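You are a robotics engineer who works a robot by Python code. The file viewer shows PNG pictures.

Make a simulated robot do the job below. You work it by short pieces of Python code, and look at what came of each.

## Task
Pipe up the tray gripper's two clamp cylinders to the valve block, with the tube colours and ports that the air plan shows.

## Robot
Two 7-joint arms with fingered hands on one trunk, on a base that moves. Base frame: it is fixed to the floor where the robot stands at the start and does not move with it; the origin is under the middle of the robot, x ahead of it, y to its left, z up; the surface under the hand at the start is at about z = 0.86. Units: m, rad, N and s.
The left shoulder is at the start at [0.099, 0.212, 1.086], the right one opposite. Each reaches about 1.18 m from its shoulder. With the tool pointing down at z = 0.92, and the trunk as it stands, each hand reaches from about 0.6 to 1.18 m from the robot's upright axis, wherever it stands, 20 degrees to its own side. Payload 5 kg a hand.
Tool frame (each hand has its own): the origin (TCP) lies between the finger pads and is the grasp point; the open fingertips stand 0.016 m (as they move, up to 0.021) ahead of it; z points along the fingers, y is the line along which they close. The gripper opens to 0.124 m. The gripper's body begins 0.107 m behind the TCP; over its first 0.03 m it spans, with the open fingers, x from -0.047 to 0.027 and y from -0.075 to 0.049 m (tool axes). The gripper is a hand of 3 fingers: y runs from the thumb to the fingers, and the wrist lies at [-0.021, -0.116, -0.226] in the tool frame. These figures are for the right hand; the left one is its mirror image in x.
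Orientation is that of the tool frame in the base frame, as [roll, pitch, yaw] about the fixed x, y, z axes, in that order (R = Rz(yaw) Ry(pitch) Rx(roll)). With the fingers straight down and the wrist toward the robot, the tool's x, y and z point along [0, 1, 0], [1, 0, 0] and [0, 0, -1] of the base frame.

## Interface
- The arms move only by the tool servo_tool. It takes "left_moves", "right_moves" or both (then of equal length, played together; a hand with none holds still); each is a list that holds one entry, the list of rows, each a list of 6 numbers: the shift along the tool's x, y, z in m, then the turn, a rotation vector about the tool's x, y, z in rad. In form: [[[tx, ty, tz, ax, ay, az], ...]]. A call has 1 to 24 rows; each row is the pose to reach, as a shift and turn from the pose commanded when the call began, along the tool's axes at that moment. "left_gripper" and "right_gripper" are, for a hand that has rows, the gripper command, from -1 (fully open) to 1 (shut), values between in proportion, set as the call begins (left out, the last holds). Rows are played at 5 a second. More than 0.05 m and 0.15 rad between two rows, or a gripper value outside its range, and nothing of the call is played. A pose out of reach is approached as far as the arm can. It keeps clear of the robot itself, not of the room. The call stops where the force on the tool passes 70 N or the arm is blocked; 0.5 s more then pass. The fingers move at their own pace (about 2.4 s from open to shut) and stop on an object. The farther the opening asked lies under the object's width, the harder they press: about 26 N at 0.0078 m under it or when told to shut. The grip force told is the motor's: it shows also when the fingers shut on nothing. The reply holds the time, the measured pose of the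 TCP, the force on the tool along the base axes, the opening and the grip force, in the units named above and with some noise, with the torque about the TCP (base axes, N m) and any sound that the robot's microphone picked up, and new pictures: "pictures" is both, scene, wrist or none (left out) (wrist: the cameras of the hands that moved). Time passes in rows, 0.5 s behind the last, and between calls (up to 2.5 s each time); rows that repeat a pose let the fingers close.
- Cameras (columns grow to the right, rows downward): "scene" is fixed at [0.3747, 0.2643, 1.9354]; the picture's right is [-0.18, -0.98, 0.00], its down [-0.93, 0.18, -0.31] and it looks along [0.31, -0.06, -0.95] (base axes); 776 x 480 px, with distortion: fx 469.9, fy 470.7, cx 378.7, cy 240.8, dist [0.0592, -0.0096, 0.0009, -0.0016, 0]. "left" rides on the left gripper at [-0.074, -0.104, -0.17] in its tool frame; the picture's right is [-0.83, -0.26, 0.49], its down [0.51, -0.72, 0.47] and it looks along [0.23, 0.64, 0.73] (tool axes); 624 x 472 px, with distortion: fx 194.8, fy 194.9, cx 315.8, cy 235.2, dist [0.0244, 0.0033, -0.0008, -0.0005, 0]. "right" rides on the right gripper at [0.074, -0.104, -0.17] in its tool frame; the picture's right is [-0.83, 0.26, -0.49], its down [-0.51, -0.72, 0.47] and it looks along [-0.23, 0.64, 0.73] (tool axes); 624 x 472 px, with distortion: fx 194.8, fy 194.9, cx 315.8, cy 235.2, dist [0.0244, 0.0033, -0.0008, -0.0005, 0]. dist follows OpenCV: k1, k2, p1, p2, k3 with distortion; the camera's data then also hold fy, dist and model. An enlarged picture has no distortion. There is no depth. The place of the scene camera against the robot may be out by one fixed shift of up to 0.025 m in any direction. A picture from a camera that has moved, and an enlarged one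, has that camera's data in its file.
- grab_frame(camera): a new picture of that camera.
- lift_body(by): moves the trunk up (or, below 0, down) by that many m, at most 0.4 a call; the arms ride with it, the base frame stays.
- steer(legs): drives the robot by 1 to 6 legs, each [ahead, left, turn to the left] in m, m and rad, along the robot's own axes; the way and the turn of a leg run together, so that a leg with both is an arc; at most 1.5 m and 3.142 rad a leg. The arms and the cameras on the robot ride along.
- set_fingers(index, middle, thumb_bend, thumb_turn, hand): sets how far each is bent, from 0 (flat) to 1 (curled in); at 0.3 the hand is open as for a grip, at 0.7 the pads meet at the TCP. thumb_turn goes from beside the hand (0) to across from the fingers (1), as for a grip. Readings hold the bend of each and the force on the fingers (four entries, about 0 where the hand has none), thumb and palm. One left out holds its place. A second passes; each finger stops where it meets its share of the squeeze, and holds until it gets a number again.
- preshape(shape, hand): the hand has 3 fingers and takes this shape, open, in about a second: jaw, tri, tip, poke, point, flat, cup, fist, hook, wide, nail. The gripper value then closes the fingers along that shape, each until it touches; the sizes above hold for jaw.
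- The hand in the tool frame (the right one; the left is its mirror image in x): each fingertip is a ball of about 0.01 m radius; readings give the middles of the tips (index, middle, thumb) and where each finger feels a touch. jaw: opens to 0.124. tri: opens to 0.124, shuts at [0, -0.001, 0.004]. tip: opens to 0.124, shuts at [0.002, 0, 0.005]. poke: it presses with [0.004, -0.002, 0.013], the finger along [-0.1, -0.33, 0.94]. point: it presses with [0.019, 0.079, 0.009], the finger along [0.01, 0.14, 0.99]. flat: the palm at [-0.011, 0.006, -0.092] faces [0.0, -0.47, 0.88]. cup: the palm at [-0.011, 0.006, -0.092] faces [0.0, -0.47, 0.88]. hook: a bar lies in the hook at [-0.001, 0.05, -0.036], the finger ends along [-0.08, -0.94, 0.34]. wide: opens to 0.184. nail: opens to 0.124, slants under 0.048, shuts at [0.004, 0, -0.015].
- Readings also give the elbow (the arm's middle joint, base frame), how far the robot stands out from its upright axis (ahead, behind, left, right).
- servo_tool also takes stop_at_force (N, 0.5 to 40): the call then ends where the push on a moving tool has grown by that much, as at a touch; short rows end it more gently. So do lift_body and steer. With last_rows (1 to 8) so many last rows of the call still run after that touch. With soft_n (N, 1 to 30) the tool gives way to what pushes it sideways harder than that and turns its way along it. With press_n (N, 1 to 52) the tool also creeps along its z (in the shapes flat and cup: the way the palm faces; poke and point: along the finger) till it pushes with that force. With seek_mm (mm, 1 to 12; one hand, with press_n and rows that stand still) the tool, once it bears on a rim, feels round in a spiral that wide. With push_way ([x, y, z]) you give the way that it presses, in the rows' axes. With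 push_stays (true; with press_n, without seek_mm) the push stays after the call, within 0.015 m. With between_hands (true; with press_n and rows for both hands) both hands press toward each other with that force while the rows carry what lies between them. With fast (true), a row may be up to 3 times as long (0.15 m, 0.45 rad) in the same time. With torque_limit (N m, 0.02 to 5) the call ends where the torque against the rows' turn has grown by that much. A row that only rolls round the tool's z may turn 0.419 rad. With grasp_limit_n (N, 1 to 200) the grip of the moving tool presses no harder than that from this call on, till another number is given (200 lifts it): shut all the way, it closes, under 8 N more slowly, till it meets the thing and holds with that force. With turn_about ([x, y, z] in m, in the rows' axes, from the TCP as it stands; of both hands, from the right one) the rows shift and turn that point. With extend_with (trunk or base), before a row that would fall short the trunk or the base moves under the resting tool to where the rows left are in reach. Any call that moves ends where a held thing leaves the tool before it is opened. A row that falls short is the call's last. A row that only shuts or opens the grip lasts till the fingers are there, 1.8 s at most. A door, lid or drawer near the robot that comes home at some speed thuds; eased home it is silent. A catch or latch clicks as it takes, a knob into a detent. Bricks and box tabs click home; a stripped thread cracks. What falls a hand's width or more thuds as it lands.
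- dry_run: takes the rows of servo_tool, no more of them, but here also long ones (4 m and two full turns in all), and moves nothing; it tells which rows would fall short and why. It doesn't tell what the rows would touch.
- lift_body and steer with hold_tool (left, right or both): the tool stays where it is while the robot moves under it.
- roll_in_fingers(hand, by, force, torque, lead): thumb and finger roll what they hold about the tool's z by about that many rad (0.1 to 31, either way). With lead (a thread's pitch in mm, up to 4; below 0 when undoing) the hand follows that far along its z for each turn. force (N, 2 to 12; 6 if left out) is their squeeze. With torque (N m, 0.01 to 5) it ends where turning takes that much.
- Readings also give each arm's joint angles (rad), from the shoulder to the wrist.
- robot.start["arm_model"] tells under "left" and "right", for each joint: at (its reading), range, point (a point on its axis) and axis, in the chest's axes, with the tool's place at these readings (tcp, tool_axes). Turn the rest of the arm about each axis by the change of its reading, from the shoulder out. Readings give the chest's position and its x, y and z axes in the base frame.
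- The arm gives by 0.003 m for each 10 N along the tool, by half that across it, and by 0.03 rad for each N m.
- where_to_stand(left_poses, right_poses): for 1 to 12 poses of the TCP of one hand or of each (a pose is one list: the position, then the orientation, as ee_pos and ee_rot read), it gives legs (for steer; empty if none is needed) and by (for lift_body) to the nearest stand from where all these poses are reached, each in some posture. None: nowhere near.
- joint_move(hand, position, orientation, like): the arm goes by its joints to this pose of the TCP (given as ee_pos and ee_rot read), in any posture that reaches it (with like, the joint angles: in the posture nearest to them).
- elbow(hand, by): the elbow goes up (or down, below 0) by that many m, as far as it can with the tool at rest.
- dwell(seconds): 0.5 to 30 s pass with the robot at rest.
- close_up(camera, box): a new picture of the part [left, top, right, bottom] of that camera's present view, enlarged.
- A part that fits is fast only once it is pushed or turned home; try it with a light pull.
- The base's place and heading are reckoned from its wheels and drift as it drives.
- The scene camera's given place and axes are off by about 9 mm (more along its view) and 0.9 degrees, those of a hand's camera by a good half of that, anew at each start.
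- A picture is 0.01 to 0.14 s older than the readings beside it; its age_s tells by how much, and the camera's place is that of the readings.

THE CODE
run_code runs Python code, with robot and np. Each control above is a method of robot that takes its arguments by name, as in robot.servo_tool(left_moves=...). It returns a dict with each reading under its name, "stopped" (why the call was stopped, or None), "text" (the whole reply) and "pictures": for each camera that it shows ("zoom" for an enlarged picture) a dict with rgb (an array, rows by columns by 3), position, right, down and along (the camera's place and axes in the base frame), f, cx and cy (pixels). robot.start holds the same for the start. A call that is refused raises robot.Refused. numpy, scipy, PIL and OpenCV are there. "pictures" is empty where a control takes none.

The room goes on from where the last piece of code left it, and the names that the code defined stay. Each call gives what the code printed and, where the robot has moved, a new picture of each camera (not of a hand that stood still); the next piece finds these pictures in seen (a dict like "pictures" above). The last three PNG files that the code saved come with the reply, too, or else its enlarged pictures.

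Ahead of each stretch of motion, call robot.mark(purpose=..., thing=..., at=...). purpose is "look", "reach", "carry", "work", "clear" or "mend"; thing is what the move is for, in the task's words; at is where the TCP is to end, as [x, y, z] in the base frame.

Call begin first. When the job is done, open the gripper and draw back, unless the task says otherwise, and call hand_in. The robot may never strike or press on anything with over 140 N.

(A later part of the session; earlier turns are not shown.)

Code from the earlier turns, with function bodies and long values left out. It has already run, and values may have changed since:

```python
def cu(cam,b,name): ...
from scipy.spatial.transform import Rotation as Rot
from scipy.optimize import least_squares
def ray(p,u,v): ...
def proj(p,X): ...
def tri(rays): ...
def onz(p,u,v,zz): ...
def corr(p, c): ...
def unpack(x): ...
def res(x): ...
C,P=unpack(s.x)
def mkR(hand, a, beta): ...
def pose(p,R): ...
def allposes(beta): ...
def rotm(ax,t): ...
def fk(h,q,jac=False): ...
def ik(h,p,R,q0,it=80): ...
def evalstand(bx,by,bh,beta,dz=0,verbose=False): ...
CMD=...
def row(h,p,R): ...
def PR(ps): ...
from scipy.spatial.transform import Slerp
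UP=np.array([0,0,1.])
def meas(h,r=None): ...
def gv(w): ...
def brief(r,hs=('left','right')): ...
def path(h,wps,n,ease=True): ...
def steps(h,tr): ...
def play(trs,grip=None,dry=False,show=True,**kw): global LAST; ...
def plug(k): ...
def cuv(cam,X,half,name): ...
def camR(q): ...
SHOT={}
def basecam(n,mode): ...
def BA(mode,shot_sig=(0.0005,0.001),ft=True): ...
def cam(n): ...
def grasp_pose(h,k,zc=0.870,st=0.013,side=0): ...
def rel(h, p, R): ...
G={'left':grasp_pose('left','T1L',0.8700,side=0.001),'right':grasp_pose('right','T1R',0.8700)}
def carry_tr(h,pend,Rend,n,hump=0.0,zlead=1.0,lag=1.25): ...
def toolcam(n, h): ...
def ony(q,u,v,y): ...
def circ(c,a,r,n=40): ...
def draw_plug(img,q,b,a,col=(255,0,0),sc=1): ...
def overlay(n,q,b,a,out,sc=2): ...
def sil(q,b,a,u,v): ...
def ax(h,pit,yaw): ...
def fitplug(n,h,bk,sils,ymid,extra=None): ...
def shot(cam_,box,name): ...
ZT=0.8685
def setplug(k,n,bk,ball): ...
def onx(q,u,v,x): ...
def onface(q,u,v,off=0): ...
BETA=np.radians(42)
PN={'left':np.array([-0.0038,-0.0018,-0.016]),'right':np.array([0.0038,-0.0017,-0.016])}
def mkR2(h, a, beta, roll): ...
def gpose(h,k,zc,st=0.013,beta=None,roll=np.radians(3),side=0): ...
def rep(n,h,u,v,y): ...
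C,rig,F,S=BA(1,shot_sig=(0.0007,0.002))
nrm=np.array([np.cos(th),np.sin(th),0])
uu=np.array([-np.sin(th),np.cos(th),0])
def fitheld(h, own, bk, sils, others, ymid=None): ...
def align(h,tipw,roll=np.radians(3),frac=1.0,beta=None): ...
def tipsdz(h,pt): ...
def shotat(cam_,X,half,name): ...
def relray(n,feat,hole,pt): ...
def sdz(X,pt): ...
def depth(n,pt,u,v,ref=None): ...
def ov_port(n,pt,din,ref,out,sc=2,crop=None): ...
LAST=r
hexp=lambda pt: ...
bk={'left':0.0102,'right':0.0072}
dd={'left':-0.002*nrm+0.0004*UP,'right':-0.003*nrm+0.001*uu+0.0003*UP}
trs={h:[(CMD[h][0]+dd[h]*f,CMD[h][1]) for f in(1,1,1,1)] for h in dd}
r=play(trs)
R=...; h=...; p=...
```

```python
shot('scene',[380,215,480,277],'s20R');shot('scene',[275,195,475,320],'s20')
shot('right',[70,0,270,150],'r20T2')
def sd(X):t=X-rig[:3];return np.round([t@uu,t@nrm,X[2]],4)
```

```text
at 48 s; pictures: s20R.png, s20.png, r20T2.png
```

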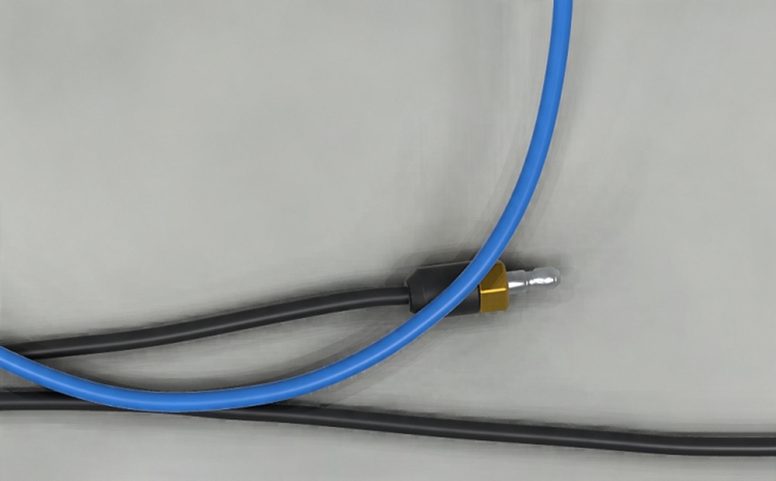

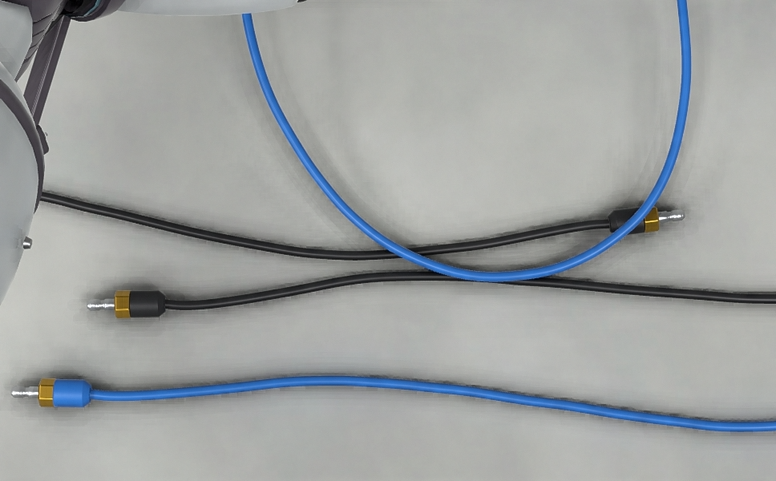

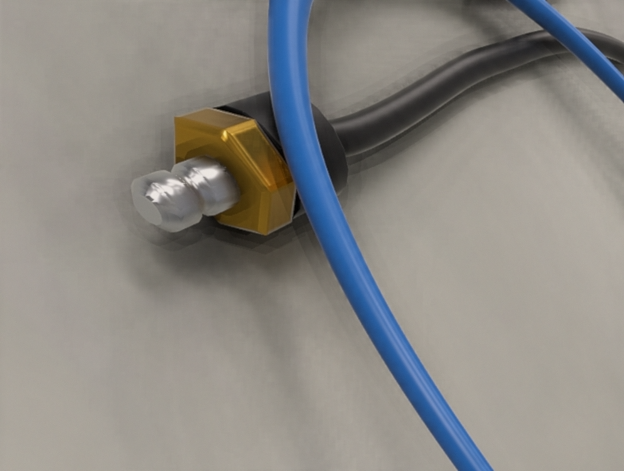

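```python
setplug('T2L','s8L',(157,266),(80,262))
setplug('T2R','s20R',(408,297),(548,278));print(sd(P['T2R_bk']),sd(P['T2L_bk']))
def rigp(s,d,z):return np.array([*(rig[:2]+s*uu[:2]+d*nrm[:2]),z])
def cat(h,first,wps,n):
    sv=CMD[h];CMD[h]=first[-1];t=path(h,wps,n);CMD[h]=sv;return first+t
robot.mark(purpose='clear',thing='blue tube plugs in 1 and C',at=list(map(float,CMD['left'][0]-0.03*nrm+0.04*UP)))
trs={}
for h in('left','right'):
    p,R=CMD[h];p=p+0.0035*nrm
    trs[h]=[(p,R)]*3+[(p-0.003*nrm+0.006*UP,R),(p-0.012*nrm+0.02*UP,R),(p-0.025*nrm+0.04*UP,R)]
r=play(trs,grip={'left':gv(0.028),'right':gv(0.028)},show=False);print(r['stopped'])
if not r['stopped']:
    trs={}
    p,R=gpose('left','T2L',0.91);trs['left']=path('left',[((CMD['left'][0]+p)/2+UP*0.03-0.02*nrm,Slerp([0,1],Rot.from_matrix([CMD['left'][1],R]))(0.5).as_matrix()),(p,R)],15)
    R2=mkR2('right',-uu,BETA,np.radians(3));p2=rigp(-0.085,-0.165,0.975)-R2@PN['right']
    trs['right']=path('right',[(p2,R2)],15)
    play(trs,dry=True)
    robot.mark(purpose='reach',thing='black tube, left plug',at=list(map(float,p-0.04*UP)))
    r=play(trs)
    shotat('left',P['T2L_bk'],55,'l21p');shot('scene',[315,150,485,215],'s21')
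```

```text
T2L s8L [0.8051 0.6008 0.8685] 0.042 75.8
T2R s20R [0.6701 0.0738 0.8685] 0.0435 -93.1
[-0.1598 -0.1931  0.8685] [ 0.3823 -0.1478  0.8685]
None
{'left': array([0.031, 0.126]), 'right': array([0.015, 0.132])}
every row is in reach
left fingertips at the last pose, as now bent (base frame): [[0.835, 0.609, 0.908], [0.8, 0.601, 0.95], [0.786, 0.621, 0.907]]
right fingertips at the last pose, as now bent (base frame): [[0.736, 0.138, 0.973], [0.709, 0.159, 1.014], [0.688, 0.146, 0.971]]
t 53.4 stopped: None
  left [0.8154, 0.6272, 0.901] [3.069, -0.736, 1.371] F [-0.2, 0.4, -0.3] T [0.02, 0.04, 0.01] w 0.029 gf 0.1 ff [0.1, 0.0, 0.1, 0.0, 0.0, 0.0] tips [-0.0043, 0.0246, -0.0144] [-0.0029, -0.025, -0.0156]
    vs cmd [0.0015 0.0013 0.0002] [ 0.0038 -0.0024  0.0001] q [0.063, 2.335, -0.01, 1.756, 0.649, -0.503, 1.026]
  right [0.7109, 0.1292, 0.9638] [3.072, 0.733, 1.356] F [0.9, 0.3, -0.1] T [0.03, 0.01, 0.02] w 0.0292 gf 0.0 ff [0.0, 0.1, 0.0, 0.0, 0.1, 0.0] tips [0.0047, 0.0241, -0.0143] [0.0028, -0.0257, -0.0154]
    vs cmd [ 0.0007  0.     -0.002 ] [-0.001   0.0008 -0.0008] q [2.566, -0.072, -1.845, 1.531, 1.267, -2.009, 1.363]
  > left joints allow a turn about the tool's z of: [0.349, -2.618]
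  > right joints allow a turn about the tool's z of: [0.698, -2.793]
at 53 s; pictures: scene, right, left, l21p.png, s21.png
```

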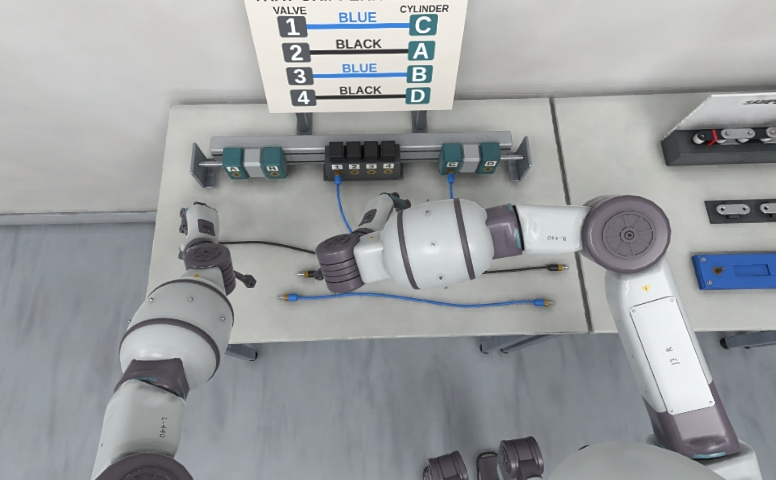

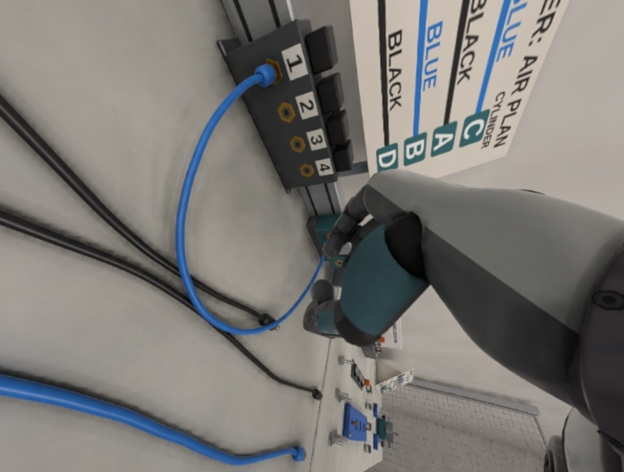

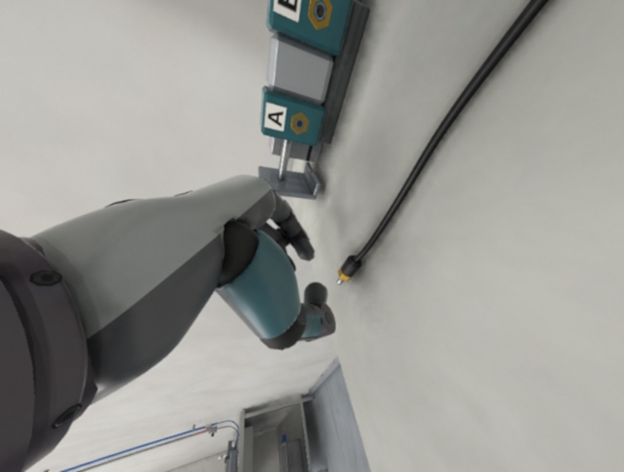

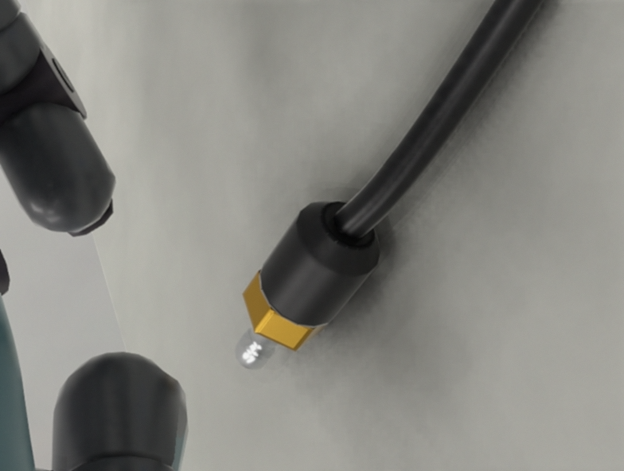

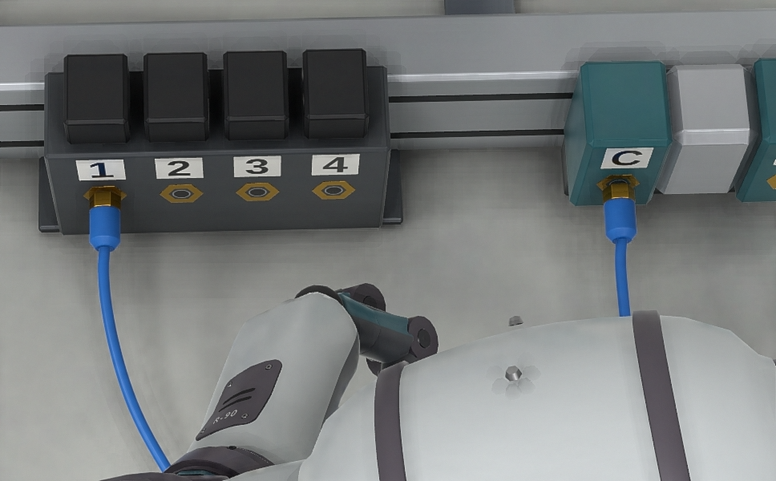

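```python
setplug('T2L','l21p',(348,224),(255,351))
shot('scene',[318,160,358,190],'s21a');shot('scene',[431,156,471,186],'s21b');shot('right',[150,200,330,350],'r21')
for u,v in[(497,275),(600,248),(400,258),(540,272),(450,271)]:print(sd(onz(cam('s20'),u,v,0.868)))
for u,v in[(500,279),(600,285),(700,295),(380,275),(250,298)]:print('T3',sd(onz(cam('s20'),u,v,0.864)))
```

```text
T2L l21p [0.8029 0.5932 0.8685] 0.044 73.7
[-0.0896 -0.2232  0.868 ]
[-0.1535 -0.2079  0.868 ]
[-0.0309 -0.2109  0.868 ]
[-0.1159 -0.2221  0.868 ]
[-0.0611 -0.2199  0.868 ]
T3 [-0.0916 -0.2247  0.864 ]
T3 [-0.1525 -0.2302  0.864 ]
T3 [-0.2131 -0.2381  0.864 ]
T3 [-0.0184 -0.2202  0.864 ]
T3 [ 0.0609 -0.2325  0.864 ]
at 53 s; pictures: s21a.png, s21b.png, r21.png
```

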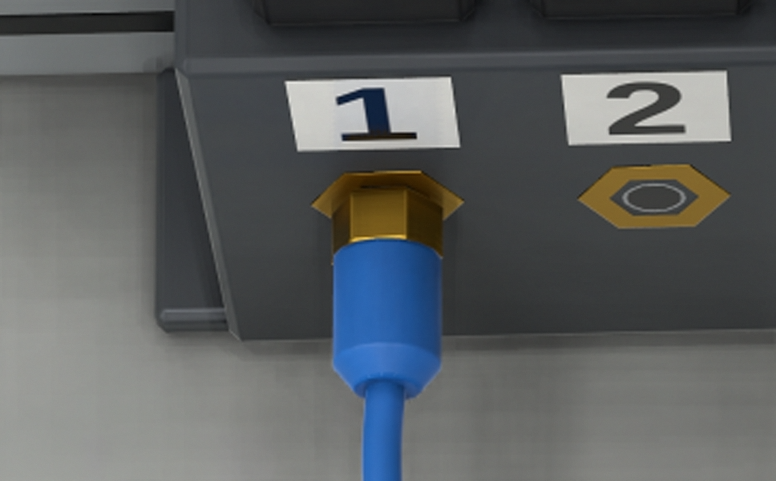

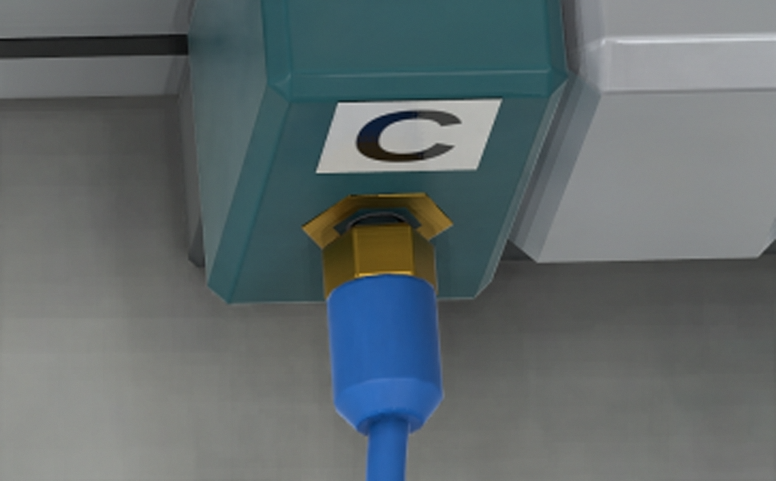

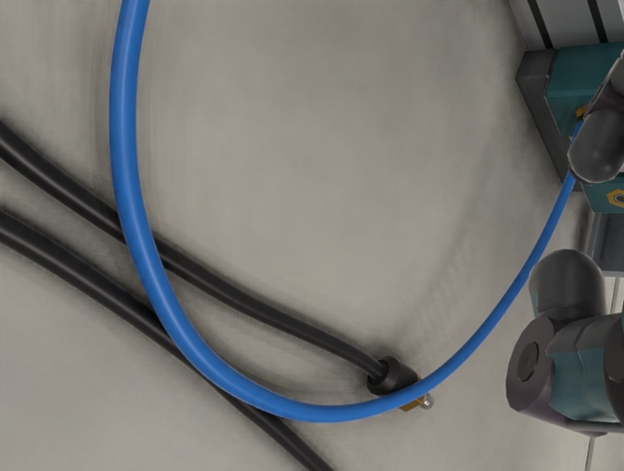

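```python
def gapfit(n,pt,hole,pts):
    # pts: (station, up-offset, v) rows along the plug's top line -> depth
    q=cam(n);d=proj(q,P[pt])[0]-np.array(hole);out=[]
    for st,up,v in pts:
        ds=np.linspace(0.008,0.02,121);vv=[proj(q,P[pt]+(x-0.0472+st)*nrm+up*UP)[0][1]-d[1] for x in ds]
        out.append(round(1000*ds[np.argmin(np.abs(np.array(vv)-v))],1))
    print(n,pt,'nipple in, by nut front / nut back / taper:',out,'px per mm',round(abs(vv[-1]-vv[0])/12,1))
gapfit('s21a','1',(388,203),[(0.0305,0.0076,190),(0.0225,0.0080,239),(0.0045,0.0082,343)])
gapfit('s21b','C',(378,226),[(0.0305,0.0076,225),(0.0225,0.0080,276),(0.0045,0.0082,379)])
for pt,n,hole,o in(('1','s21a',(388,203),'o1.png'),('C','s21b',(378,226),'o2.png')):
    ov_port(n,pt,0.016,(pt,*hole),o,sc=1)
```

```text
s21a 1 nipple in, by nut front / nut back / taper: [np.float64(15.1), np.float64(14.8), np.float64(15.7)] px per mm 6.2
s21b C nipple in, by nut front / nut back / taper: [np.float64(13.0), np.float64(12.4), np.float64(13.4)] px per mm 6.1
at 53 s; pictures: o1.png, o2.png
```

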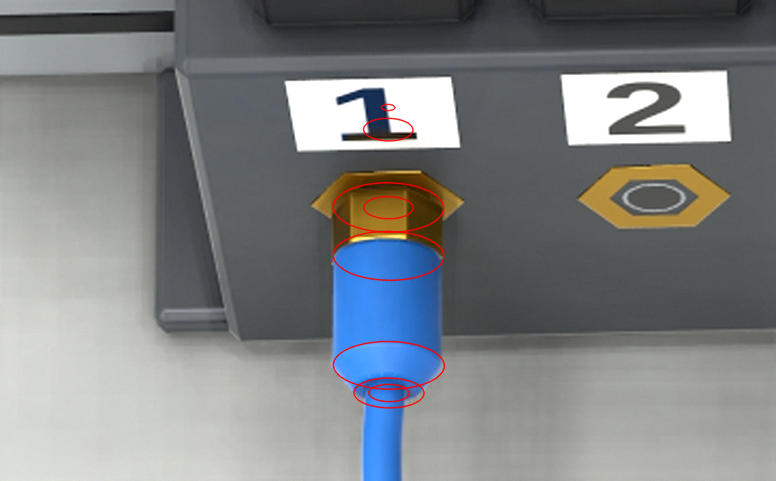

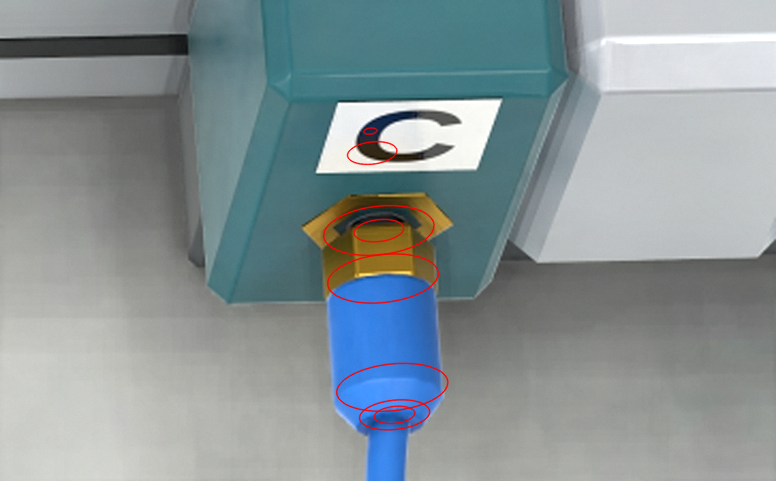

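```python
def hd(deg):return np.array([np.cos(np.radians(deg)),np.sin(np.radians(deg)),0])
cp=np.array(LAST['chest position']);cR=np.array(LAST['chest axes']).T
def ikw(h,p,R,q0=None):
    q,err,mg,pts=ik(h,cR.T@(p-cp),cR.T@R,LAST[h+'_joint angles'] if q0 is None else q0);return q.round(2),round(err,4),int(mg.argmin()),round(mg.min(),2),(cR@pts[3]+cp).round(2)
for s_ in(-0.12,-0.09):
  for hdg in(-100,-108,-115):
    for be in(42,):
        R=mkR2('right',hd(hdg),np.radians(be),np.radians(3));p=rigp(s_,-0.165,0.871)-R@PN['right']
        t=robot.dry_run(right_moves=[[row('right',p+UP*0.04,R),row('right',p,R)]])['text'].split('\n')[0][:260]
        print(s_,hdg,be,ikw('right',p,R),t)
```

```text
-0.12 -100 42 (array([ 2.61, -0.1 , -2.1 ,  1.62,  1.38, -1.79,  1.54]), np.float64(0.0), 5, np.float64(0.22), array([ 0.54, -0.13,  1.25])) every row is in reach
-0.12 -108 42 (array([ 2.62, -0.14, -2.13,  1.55,  1.49, -1.81,  1.6 ]), np.float64(0.0), 5, np.float64(0.19), array([ 0.54, -0.11,  1.26])) every row is in reach
-0.12 -115 42 (array([ 2.62, -0.18, -2.16,  1.48,  1.59, -1.84,  1.65]), np.float64(0.0), 5, np.float64(0.17), array([ 0.53, -0.1 ,  1.25])) every row is in reach
-0.09 -100 42 (array([ 2.59, -0.16, -2.09,  1.55,  1.38, -1.8 ,  1.52]), np.float64(0.0), 5, np.float64(0.21), array([ 0.54, -0.11,  1.24])) every row is in reach
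-0.09 -108 42 (array([ 2.6 , -0.2 , -2.12,  1.46,  1.49, -1.83,  1.57]), np.float64(0.0), 5, np.float64(0.18), array([ 0.54, -0.09,  1.24])) every row is in reach
-0.09 -115 42 (array([ 2.6 , -0.23, -2.15,  1.39,  1.59, -1.86,  1.62]), np.float64(0.0), 5, np.float64(0.15), array([ 0.53, -0.07,  1.24])) every row is in reach
at 53 s; pictures: scene
```

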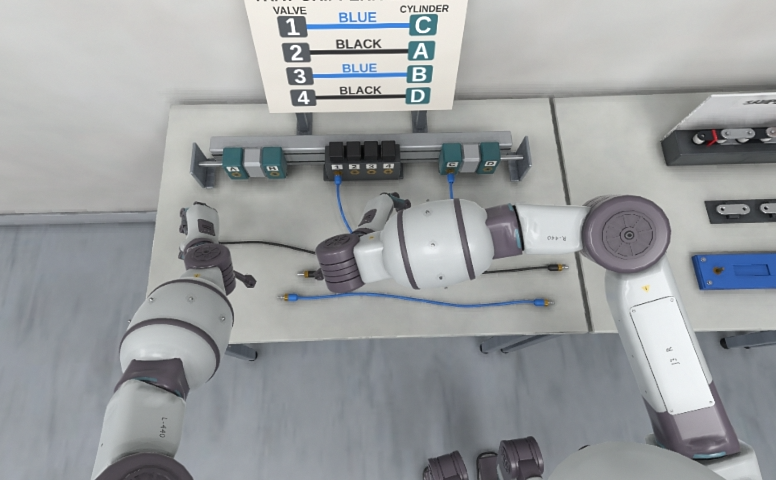

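```python
def down_to(ks,st=0.0115,n=6,grip=None,side=None,roll=None):
    trs={}
    for h,k in ks.items():
        p,R=gpose(h,k,0.8738,st=st,side=(side or {}).get(h,0),roll=np.radians((roll or {}).get(h,2.5)));G[h]=(p,R);p=p-0.7*(meas(h)[0]-CMD[h][0])
        trs[h]=path(h,[(p+UP*0.016,R),(p,R)],n)
    return play(trs,grip=grip)
r=down_to({'left':'T2L'})
shot('left',[275,240,375,316],'l22p')
```

```text
t 54.9 stopped: None
  left [0.8096, 0.6172, 0.8627] [3.083, -0.735, 1.323] F [-0.3, -0.4, 0.2] T [-0.02, 0.01, 0.0] w 0.029 gf 0.1 ff [0.0, 0.0, 0.0, 0.0, 0.4, 0.0] tips [-0.0043, 0.0246, -0.0144] [-0.003, -0.0251, -0.0173]
    vs cmd [-0.0014  0.0015 -0.0017] [ 0.0027 -0.0006 -0.0031] q [0.007, 2.276, 0.038, 1.777, 0.555, -0.532, 1.04]
  > left_touch: [-, -, [-0.0099, -0.0177, -0.0067]]
  > left joints allow a turn about the tool's z of: [0.349, -2.618]
at 55 s; pictures: scene, left, l22p.png
```

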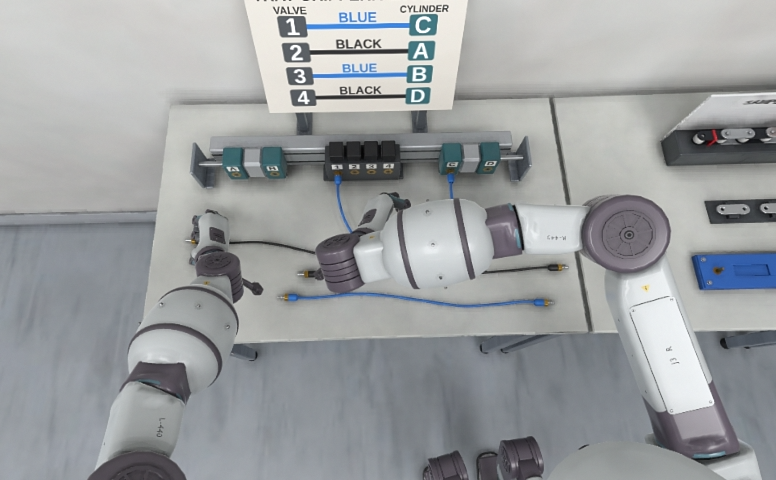

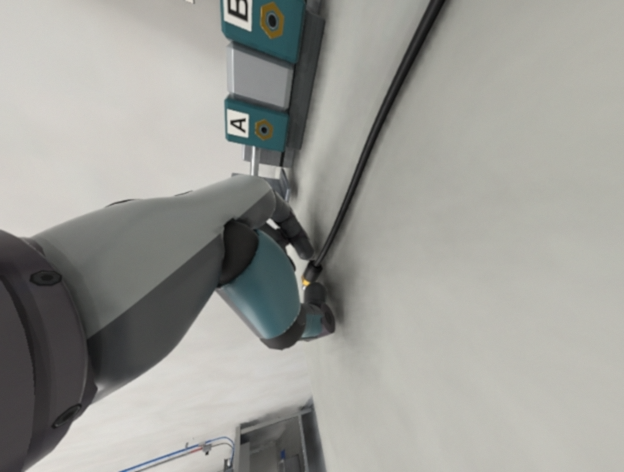

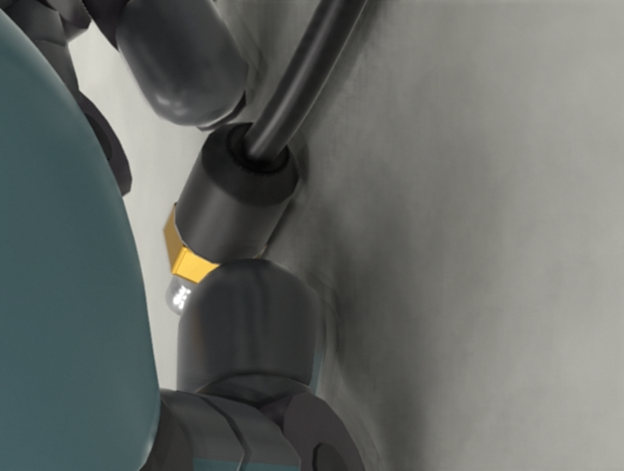

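```python
def downway(h):return [float(x) for x in CMD[h][1].T@(-UP)]
h='left'
r=play({h:[CMD[h]]*5},grip={h:1},press_n=3,push_way=downway(h),grasp_limit_n=5)
p,R=CMD[h];b0=P['T2L_bk'];a0=plug('T2L')[1]
print('start',sd(p+R@PN[h]),'dist',np.linalg.norm(P['T2R_bk']-b0))
R2=mkR2(h,hd(66),BETA,np.radians(2.5));pin2=rigp(0.455,-0.055,0.965);p2=pin2-R2@PN[h]
print('new dist',np.linalg.norm(P['T2R_bk']-(pin2-0.012*hd(66))))
tr=cat(h,[(p+UP*d,R) for d in(0.004,0.011,0.02)],[(p+UP*0.06+0.03*nrm+0.01*uu,Slerp([0,1],Rot.from_matrix([R,R2]))(0.4).as_matrix()),(p2,R2)],10)
play({h:tr},dry=True)
ok=r['left_finger forces'][0]>2 and r['left_finger forces'][4]>2
if ok:
    robot.mark(purpose='carry',thing='black tube, drawn clear of the blue loop',at=list(map(float,p2)))
    r=play({h:tr},grasp_limit_n=15)
    shot('left',[275,240,355,300],'l23p');shot('right',[150,200,330,350],'r23')
```

```text
t 57.1 stopped: None
  left [0.81, 0.6167, 0.8631] [3.083, -0.735, 1.322] F [1.4, -0.8, 3.0] T [-0.03, -0.04, 0.02] w 0.0103 gf 4.9 ff [7.4, 0.1, 0.0, 0.0, 4.8, 0.1] tips [-0.0061, 0.0126, -0.014] [-0.0033, -0.0177, -0.0178]
    vs cmd [-0.001   0.001  -0.0013] [ 0.0027 -0.0006 -0.0041] q [0.007, 2.274, 0.04, 1.777, 0.553, -0.532, 1.04]
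  > left_mean force: [0.96, 0.13, 2.85]
  > left_touch: [[-0.0072, 0.0061, -0.0093], -, [-0.0035, -0.0101, -0.0129]]
  > right_mean force: [0.14, 0.31, -0.09]
  > left joints allow a turn about the tool's z of: [0.349, -2.618]
start [ 0.3856 -0.1495  0.8723] dist 0.5361269153210323
new dist 0.6256444523235126
{'left': array([0.018, 0.017])}
every row is in reach
left fingertips at the last pose, as now bent (base frame): [[0.922, 0.651, 0.962], [0.896, 0.638, 1.014], [0.894, 0.664, 0.965]]
t 60.4 stopped: None
  left [0.9156, 0.6684, 0.955] [3.074, -0.737, 1.201] F [-0.4, -0.2, -0.3] T [0.04, 0.0, 0.02] w 0.0086 gf 6.7 ff [5.9, 0.1, 0.0, 0.0, 5.9, 0.0] tips [-0.0061, 0.0126, -0.014] [-0.0025, -0.0182, -0.016]
    vs cmd [-0.0006 -0.0001 -0.0007] [ 0.0021 -0.0079  0.0039] q [-0.065, 2.426, 0.021, 1.389, 1.3, -0.152, 0.34]
  > left_touch: [[-0.0051, 0.0057, -0.0105], -, [-0.0029, -0.01, -0.011]]
  > left joints allow a turn about the tool's z of: [0.0, -3.316]
at 60 s; pictures: scene, left, l23p.png, r23.png
```

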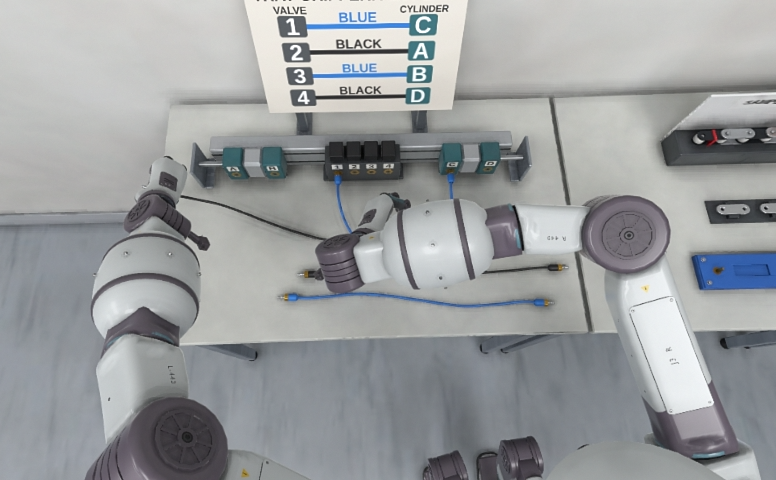

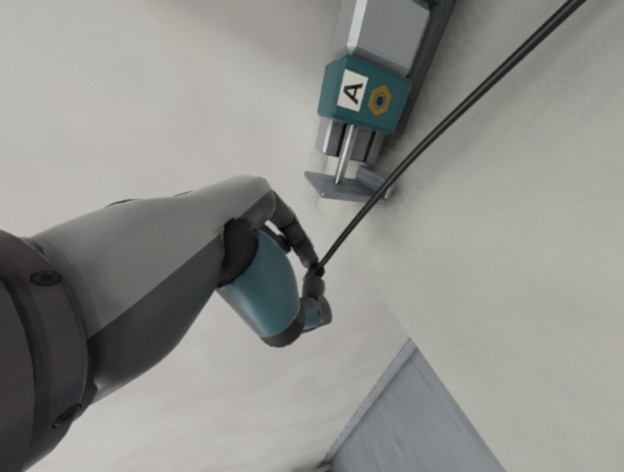

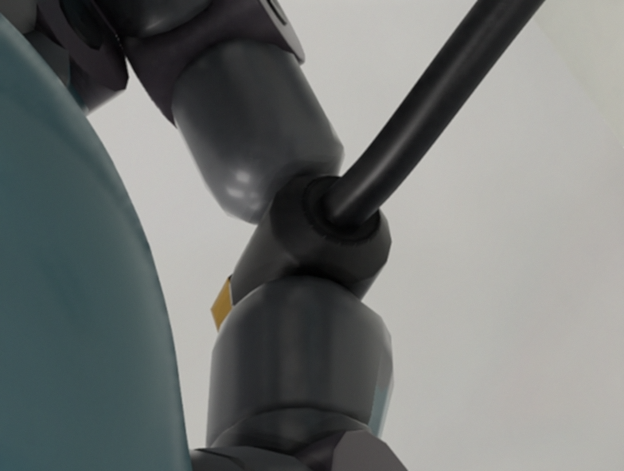

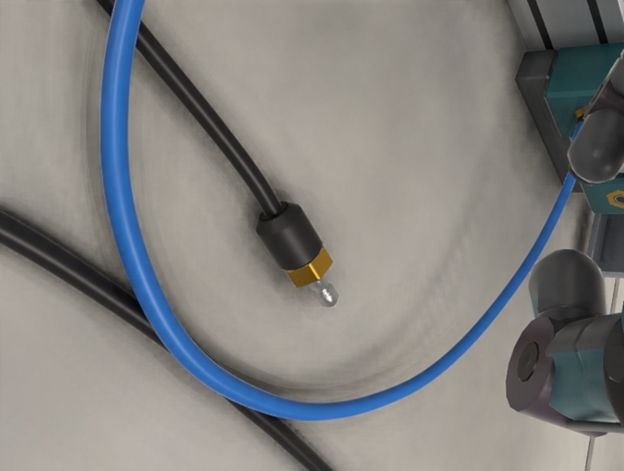

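```python
setplug('T2R','r23',(275,213),(328,297));print(sd(P['T2R_bk']))
b,a=plug('T2R');g=b+0.012*a
for u,v in[(125,230),(150,305),(185,355),(230,388),(280,408),(330,411),(400,395)]:
    X=onz(cam('r23'),u,v,0.869);print('loop along,side',round((X-g)@a,3),round((X-g)@np.cross(UP,a),3))
rep('l23p','left',343,212,-0.0028)
p,R=gpose('right','T2R',0.871);print(ikw('right',p,R))
play({'right':[(p+UP*0.04,R),(p,R)]},dry=True)
```

```text
T2R r23 [0.7039 0.1599 0.8685] 0.0432 -111.3
[-0.0693 -0.1741  0.8685]
loop along,side -0.044 -0.041
loop along,side -0.022 -0.048
loop along,side -0.003 -0.05
loop along,side 0.019 -0.046
loop along,side 0.042 -0.038
loop along,side 0.065 -0.025
loop along,side 0.101 0.004
l23p bk [-0.0147 -0.0028 -0.0167] station 0.0089 below pinch 0.0057
(array([ 2.6 , -0.23, -2.13,  1.43,  1.56, -1.85,  1.61]), np.float64(0.0), 5, np.float64(0.16), array([ 0.53, -0.07,  1.24]))
{'right': array([0.066, 0.205])}
every row is in reach
right fingertips at the last pose, as now bent (base frame): [[0.723, 0.138, 0.869], [0.701, 0.163, 0.91], [0.677, 0.155, 0.867]]
at 60 s; pictures: scene
```

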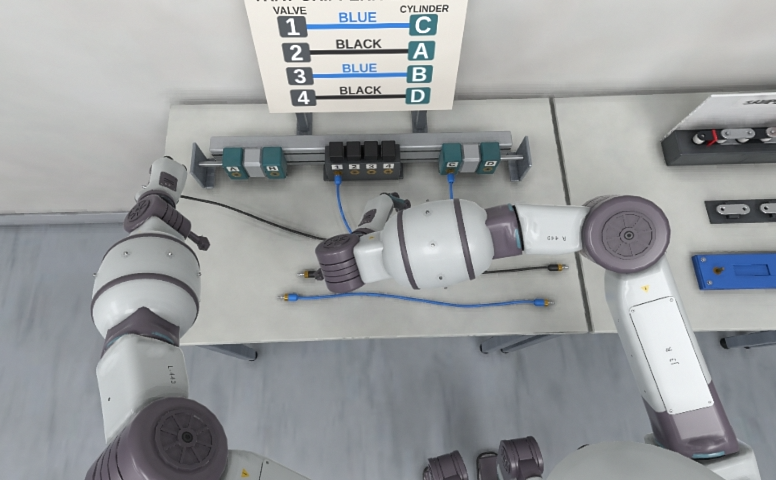

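```python
h='right'
p,R=gpose(h,'T2R',0.8733,st=0.011,side=0.002,roll=np.radians(1.0));p=p-0.7*(meas(h)[0]-CMD[h][0])
robot.mark(purpose='reach',thing='black tube, right plug',at=list(map(float,p)))
r=play({h:path(h,[(p+UP*0.035,R),(p+UP*0.010,R)],7)},show=False);print(r['stopped'])
r=play({h:[(p+UP*d,R) for d in(0.006,0.003,0.001,0)]},stop_at_force=3)
shot('right',[260,240,360,316],'r24p');shot('right',[250,260,370,351],'r24t')
```

```text
None
t 64.0 stopped: stopped in row 4 (right hand): the force on the tool changed by as much as was asked; the commanded pose now lies on the row's line, as far along as the tool got
  right [0.6985, 0.1341, 0.8651] [3.122, 0.74, 1.185] F [-0.4, -0.8, 1.8] T [0.07, 0.11, 0.03] w 0.0295 gf 0.1 ff [0.1, 0.0, 0.0, 0.0, 0.1, 0.0] tips [0.0047, 0.0241, -0.0143] [0.0022, -0.0246, -0.0171]
    vs cmd [ 0.0004 -0.0011  0.    ] [-0.0055  0.0053 -0.0001] q [2.463, -0.154, -1.957, 1.412, 1.386, -2.009, 1.55]
  > left_touch: [[-0.0055, 0.0061, -0.0096], -, [-0.0024, -0.0095, -0.0106]]
  > right joints allow a turn about the tool's z of: [0.524, -2.967]
  > stopped in row 4 (right hand): the force on the tool changed by as much as was asked; the commanded pose now lies on the row's line, as far along as the tool got
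at 64 s; pictures: scene, right, r24p.png, r24t.png
```

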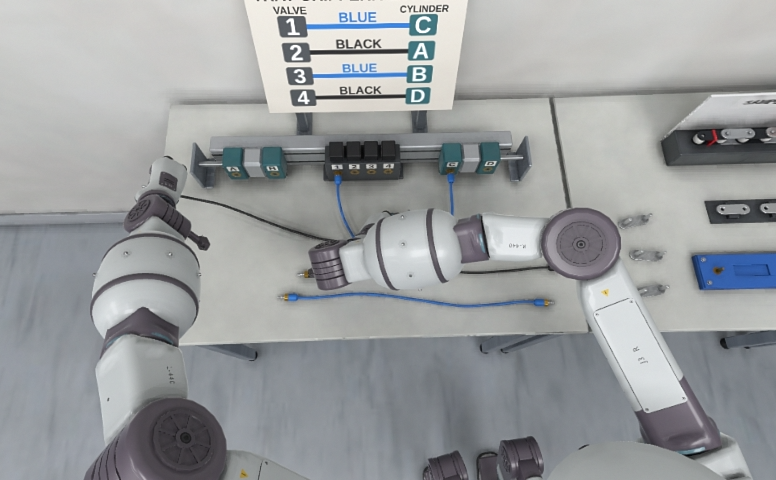

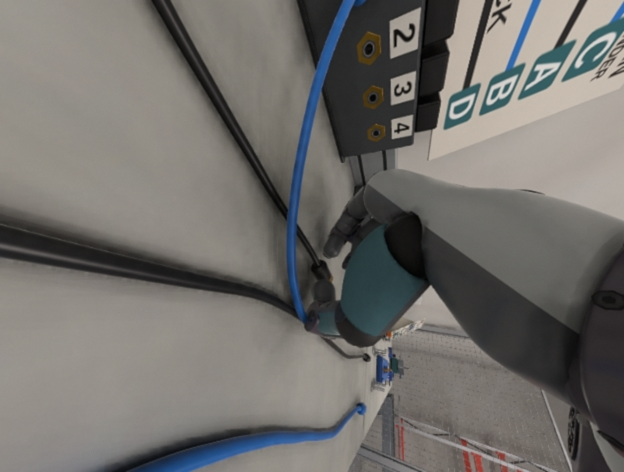

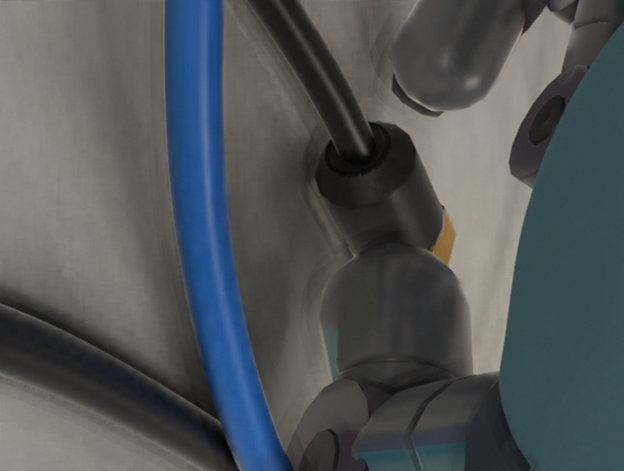

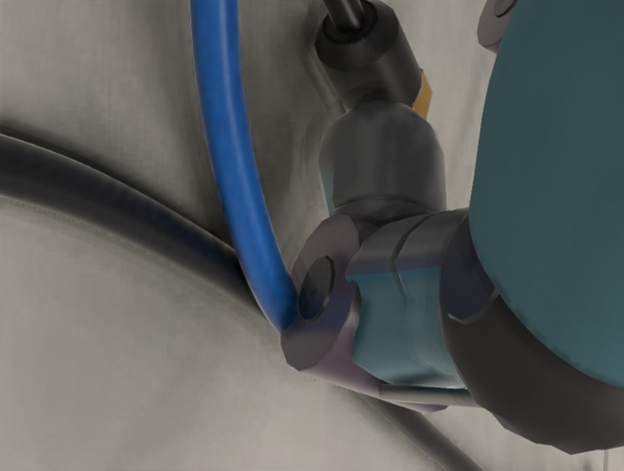

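```python
p,R=CMD[h];y=R[:,1].copy();y[2]=0
r=play({h:[(p+y*d,R) for d in(0.002,0.0045,0.007,0.007)]},press_n=3,push_way=downway(h))
shot('right',[260,240,360,316],'r25p');shot('right',[250,260,370,351],'r25t')
```

```text
t 65.2 stopped: None
  right [0.7037, 0.1331, 0.8654] [3.124, 0.739, 1.189] F [-2.1, -0.9, 3.4] T [0.09, 0.14, 0.04] w 0.0291 gf 0.0 ff [0.0, 0.0, 0.0, 0.0, 0.2, 0.0] tips [0.0047, 0.0241, -0.0143] [0.0035, -0.0259, -0.0157]
    vs cmd [-0.0013  0.0015  0.0003] [0.0015 0.001  0.0027] q [2.461, -0.152, -1.958, 1.403, 1.379, -2.002, 1.536]
  > left_touch: [[-0.0047, 0.0058, -0.0099], -, [-0.0027, -0.01, -0.0111]]
  > right joints allow a turn about the tool's z of: [0.524, -2.793]
at 65 s; pictures: scene, right, r25p.png, r25t.png
```

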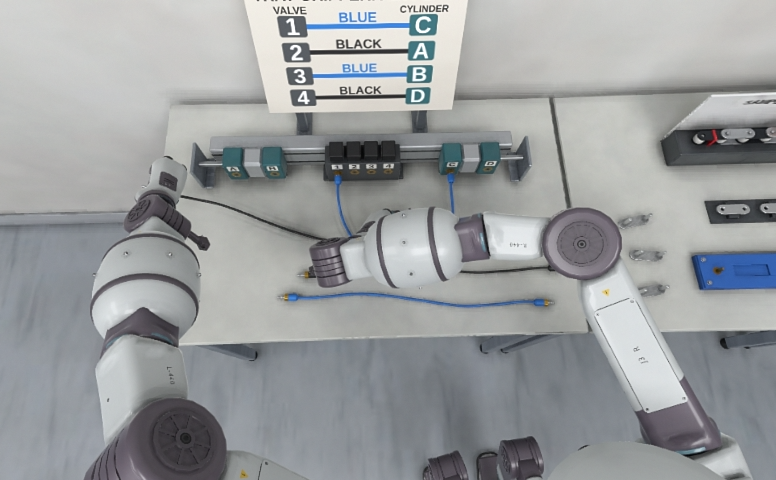

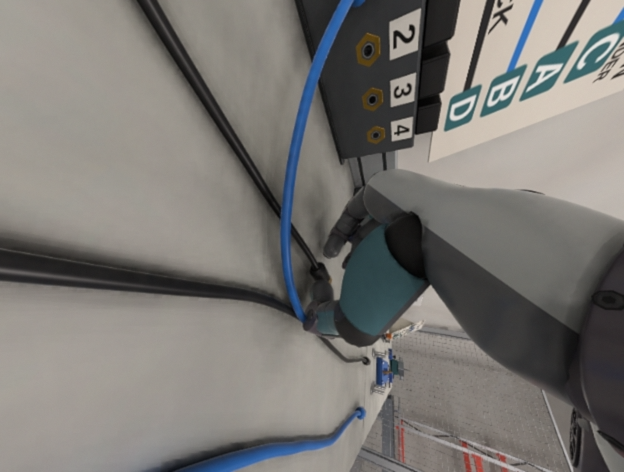

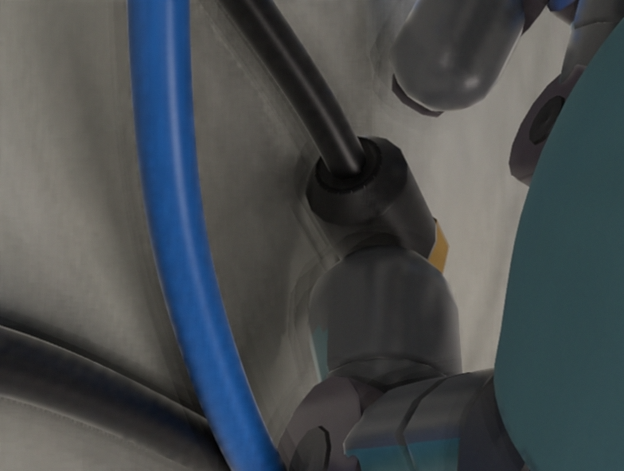

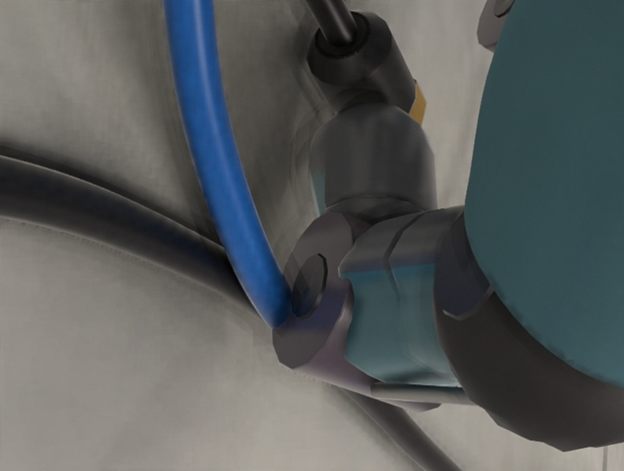

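```python
p,R=CMD[h];a=plug('T2R')[1]
tr=[(p+y*d+UP*z+a*x,R) for d,z,x in((0,0.002,0),(0.004,0.002,0),(0.009,0.002,0.0005),(0.014,0.0015,0.001),(0.017,0.000,0.001),(0.018,-0.002,0.001))]
r=play({h:tr},stop_at_force=6)
shot('right',[260,240,360,316],'r26p');shot('right',[250,260,370,351],'r26t')
```

```text
t 66.9 stopped: None
  right [0.7219, 0.1255, 0.8626] [3.12, 0.742, 1.183] F [0.2, 0.1, 0.5] T [0.03, 0.0, 0.02] w 0.0289 gf 0.1 ff [0.0, 0.0, 0.0, 0.0, 0.2, 0.0] tips [0.0047, 0.0241, -0.0143] [0.0031, -0.0239, -0.0161]
    vs cmd [ 0.0018 -0.0001 -0.0008] [-0.0039 -0.0016 -0.0033] q [2.443, -0.14, -1.953, 1.374, 1.339, -2.004, 1.501]
  > left_touch: [[-0.0061, 0.0058, -0.0113], -, [-0.0044, -0.0098, -0.0116]]
  > right joints allow a turn about the tool's z of: [0.524, -2.793]
at 67 s; pictures: scene, right, r26p.png, r26t.png
```

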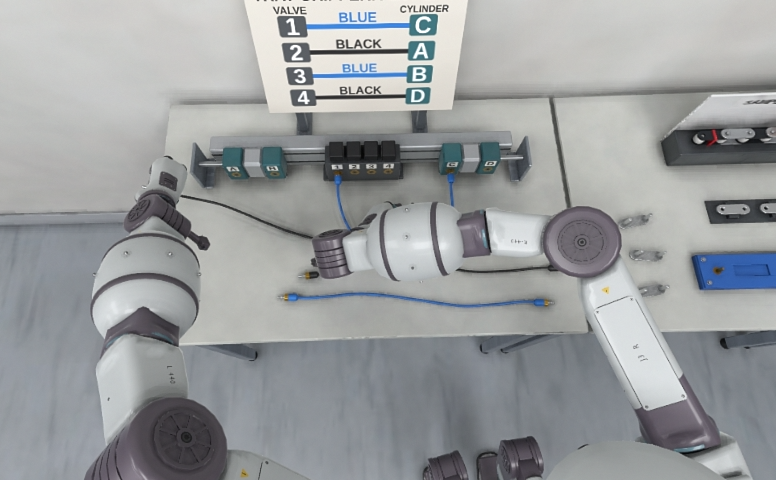

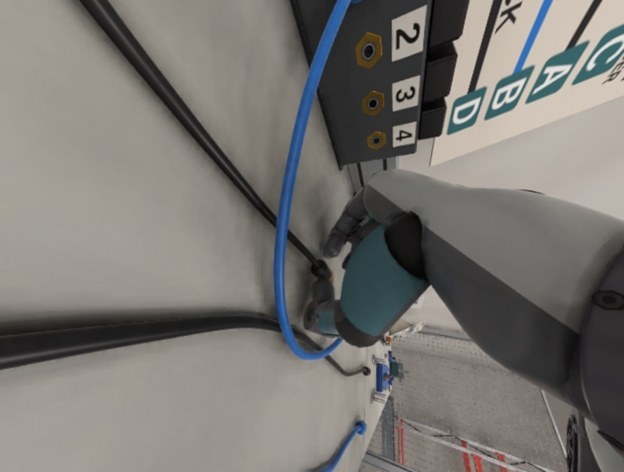

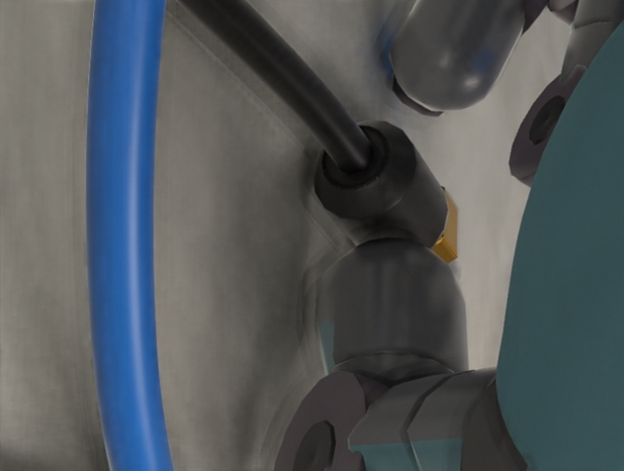

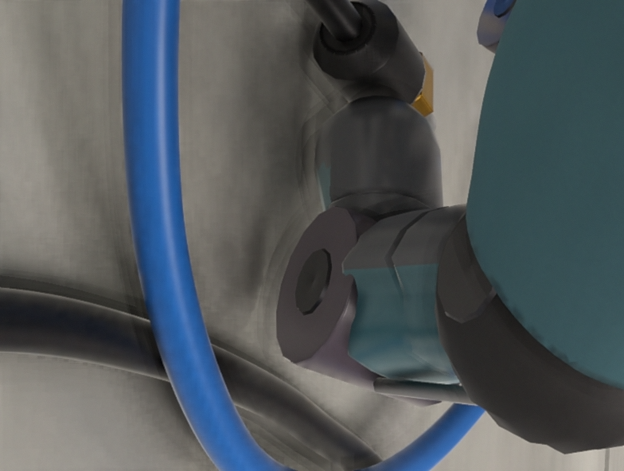

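```python
def station(n,h,u,v):
    X=onz(cam(n),u,v,ZT);p,R=SHOT[n][2];y=(R.T@(X-p))[1];return rep(n,h,u,v,y)
station('r26p','right',353,160)
for y in(-0.005,-0.003,-0.001):rep('r26p','right',353,160,y)
```

```text
r26p bk [ 0.0186 -0.0098 -0.0252] station 0.0176 below pinch 0.0023
r26p bk [ 0.0157 -0.005  -0.0178] station 0.0105 below pinch 0.006
r26p bk [ 0.0145 -0.003  -0.0147] station 0.0076 below pinch 0.0075
r26p bk [ 0.0134 -0.001  -0.0116] station 0.0047 below pinch 0.009
at 67 s; pictures: none, as the robot has not moved
```

```python
q=toolcam('r26p','right');tt=np.array(LAST['right_fingertips']);m=(tt[0]+tt[2])/2;pR=meas('right')
def f(x):
    b=x[:3];a=ax('right',x[3],x[4]);w=tt[2]-b;dth=np.linalg.norm(w-(w@a)*a)
    return list((proj(q,b)[0]-[353,160])/2.5)+[(sil(q,b,a,u,v)-0.0082)/0.0003 for u,v in[(323,208),(356,245),(406,136),(445,193)]]+[(dth-0.0175)/0.001,((pR[0]+pR[1]@b)[2]-ZT)/0.001,(pR[1]@a)[2]/0.02]
s=least_squares(f,[0.017,-0.007,-0.022,BETA,0]);b=s.x[:3];a=ax('right',*s.x[3:]);print(b,np.degrees(s.x[3:]),s.fun.round(1),'station thumb',(tt[2]-b)@a,'index',(tt[0]-b)@a)
overlay('r26p',q,b,a,'o1.png',sc=1)
```

```text
[ 0.0183 -0.0094 -0.0248] [42.7052 11.5773] [ 0.4 -0.3 -0.7 -0.5 -0.3 -0.4  0.6 -0.1  0. ] station thumb 0.013823950779515943 index 0.023501165283686953
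at 67 s; pictures: o1.png
```

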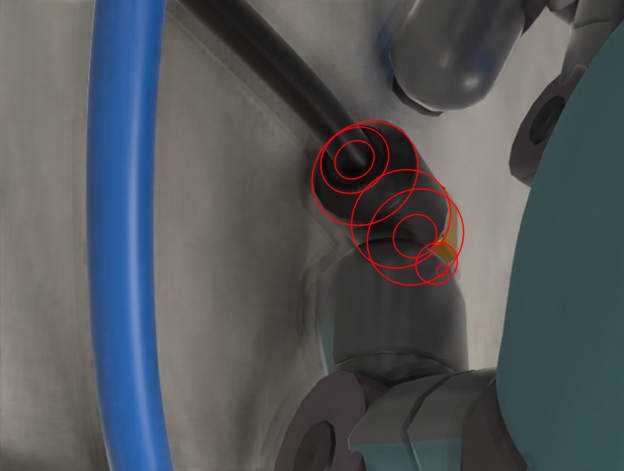

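```python
pm,Rm=meas('right');bw=pm+Rm@b;aw=Rm@a;aw[2]=0;aw/=np.linalg.norm(aw)
P['T2R_bk']=bw;P['T2R_tip']=bw+0.0472*aw
p,R=gpose('right','T2R',0.8730,st=0.0122,side=0.002,roll=np.radians(2.5));p,R=rel('right',p,R)
r=play({h:path(h,[(p,R)],3,ease=False)},show=False);print(r['stopped'],r['right_ft_force'],r['right_ee_pos'])
r=play({h:[CMD[h]]*2},press_n=3,push_way=downway(h),show=False);print(r['stopped'],r['right_ft_force'],r['right_ee_pos'],r['right_finger forces'])
r=play({h:[CMD[h]]*5},grip={h:1},press_n=3,push_way=downway(h),grasp_limit_n=5)
shot('right',[280,240,360,300],'r27p')
```

```text
None [0.4, -0.4, -0.7] [0.7227, 0.1311, 0.8618]
None [0.8, -0.3, 2.5] [0.723, 0.1305, 0.8634] [0.0, 0.1, 0.0, 0.0, 2.6, 0.1]
t 71.2 stopped: None
  right [0.7238, 0.1306, 0.8626] [3.079, 0.73, 1.359] F [0.4, -0.7, 3.5] T [0.04, -0.04, -0.01] w 0.0114 gf 5.2 ff [7.3, 0.0, 0.0, 0.1, 3.7, 0.1] tips [0.0063, 0.0141, -0.0153] [0.0028, -0.019, -0.0171]
    vs cmd [ 0.0008  0.0001 -0.0008] [-0.0013 -0.0012  0.0003] q [2.417, -0.093, -1.904, 1.497, 1.164, -1.967, 1.421]
  > left_mean force: [0.03, 0.16, -0.09]
  > left_touch: [[-0.0061, 0.0057, -0.0119], -, [-0.0042, -0.0096, -0.0119]]
  > right_mean force: [0.29, -0.37, 3.88]
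  > right_touch: [[0.008, 0.0067, -0.0095], -, [0.004, -0.0095, -0.0138]]
  > right joints allow a turn about the tool's z of: [0.698, -2.793]
at 71 s; pictures: scene, right, r27p.png
```

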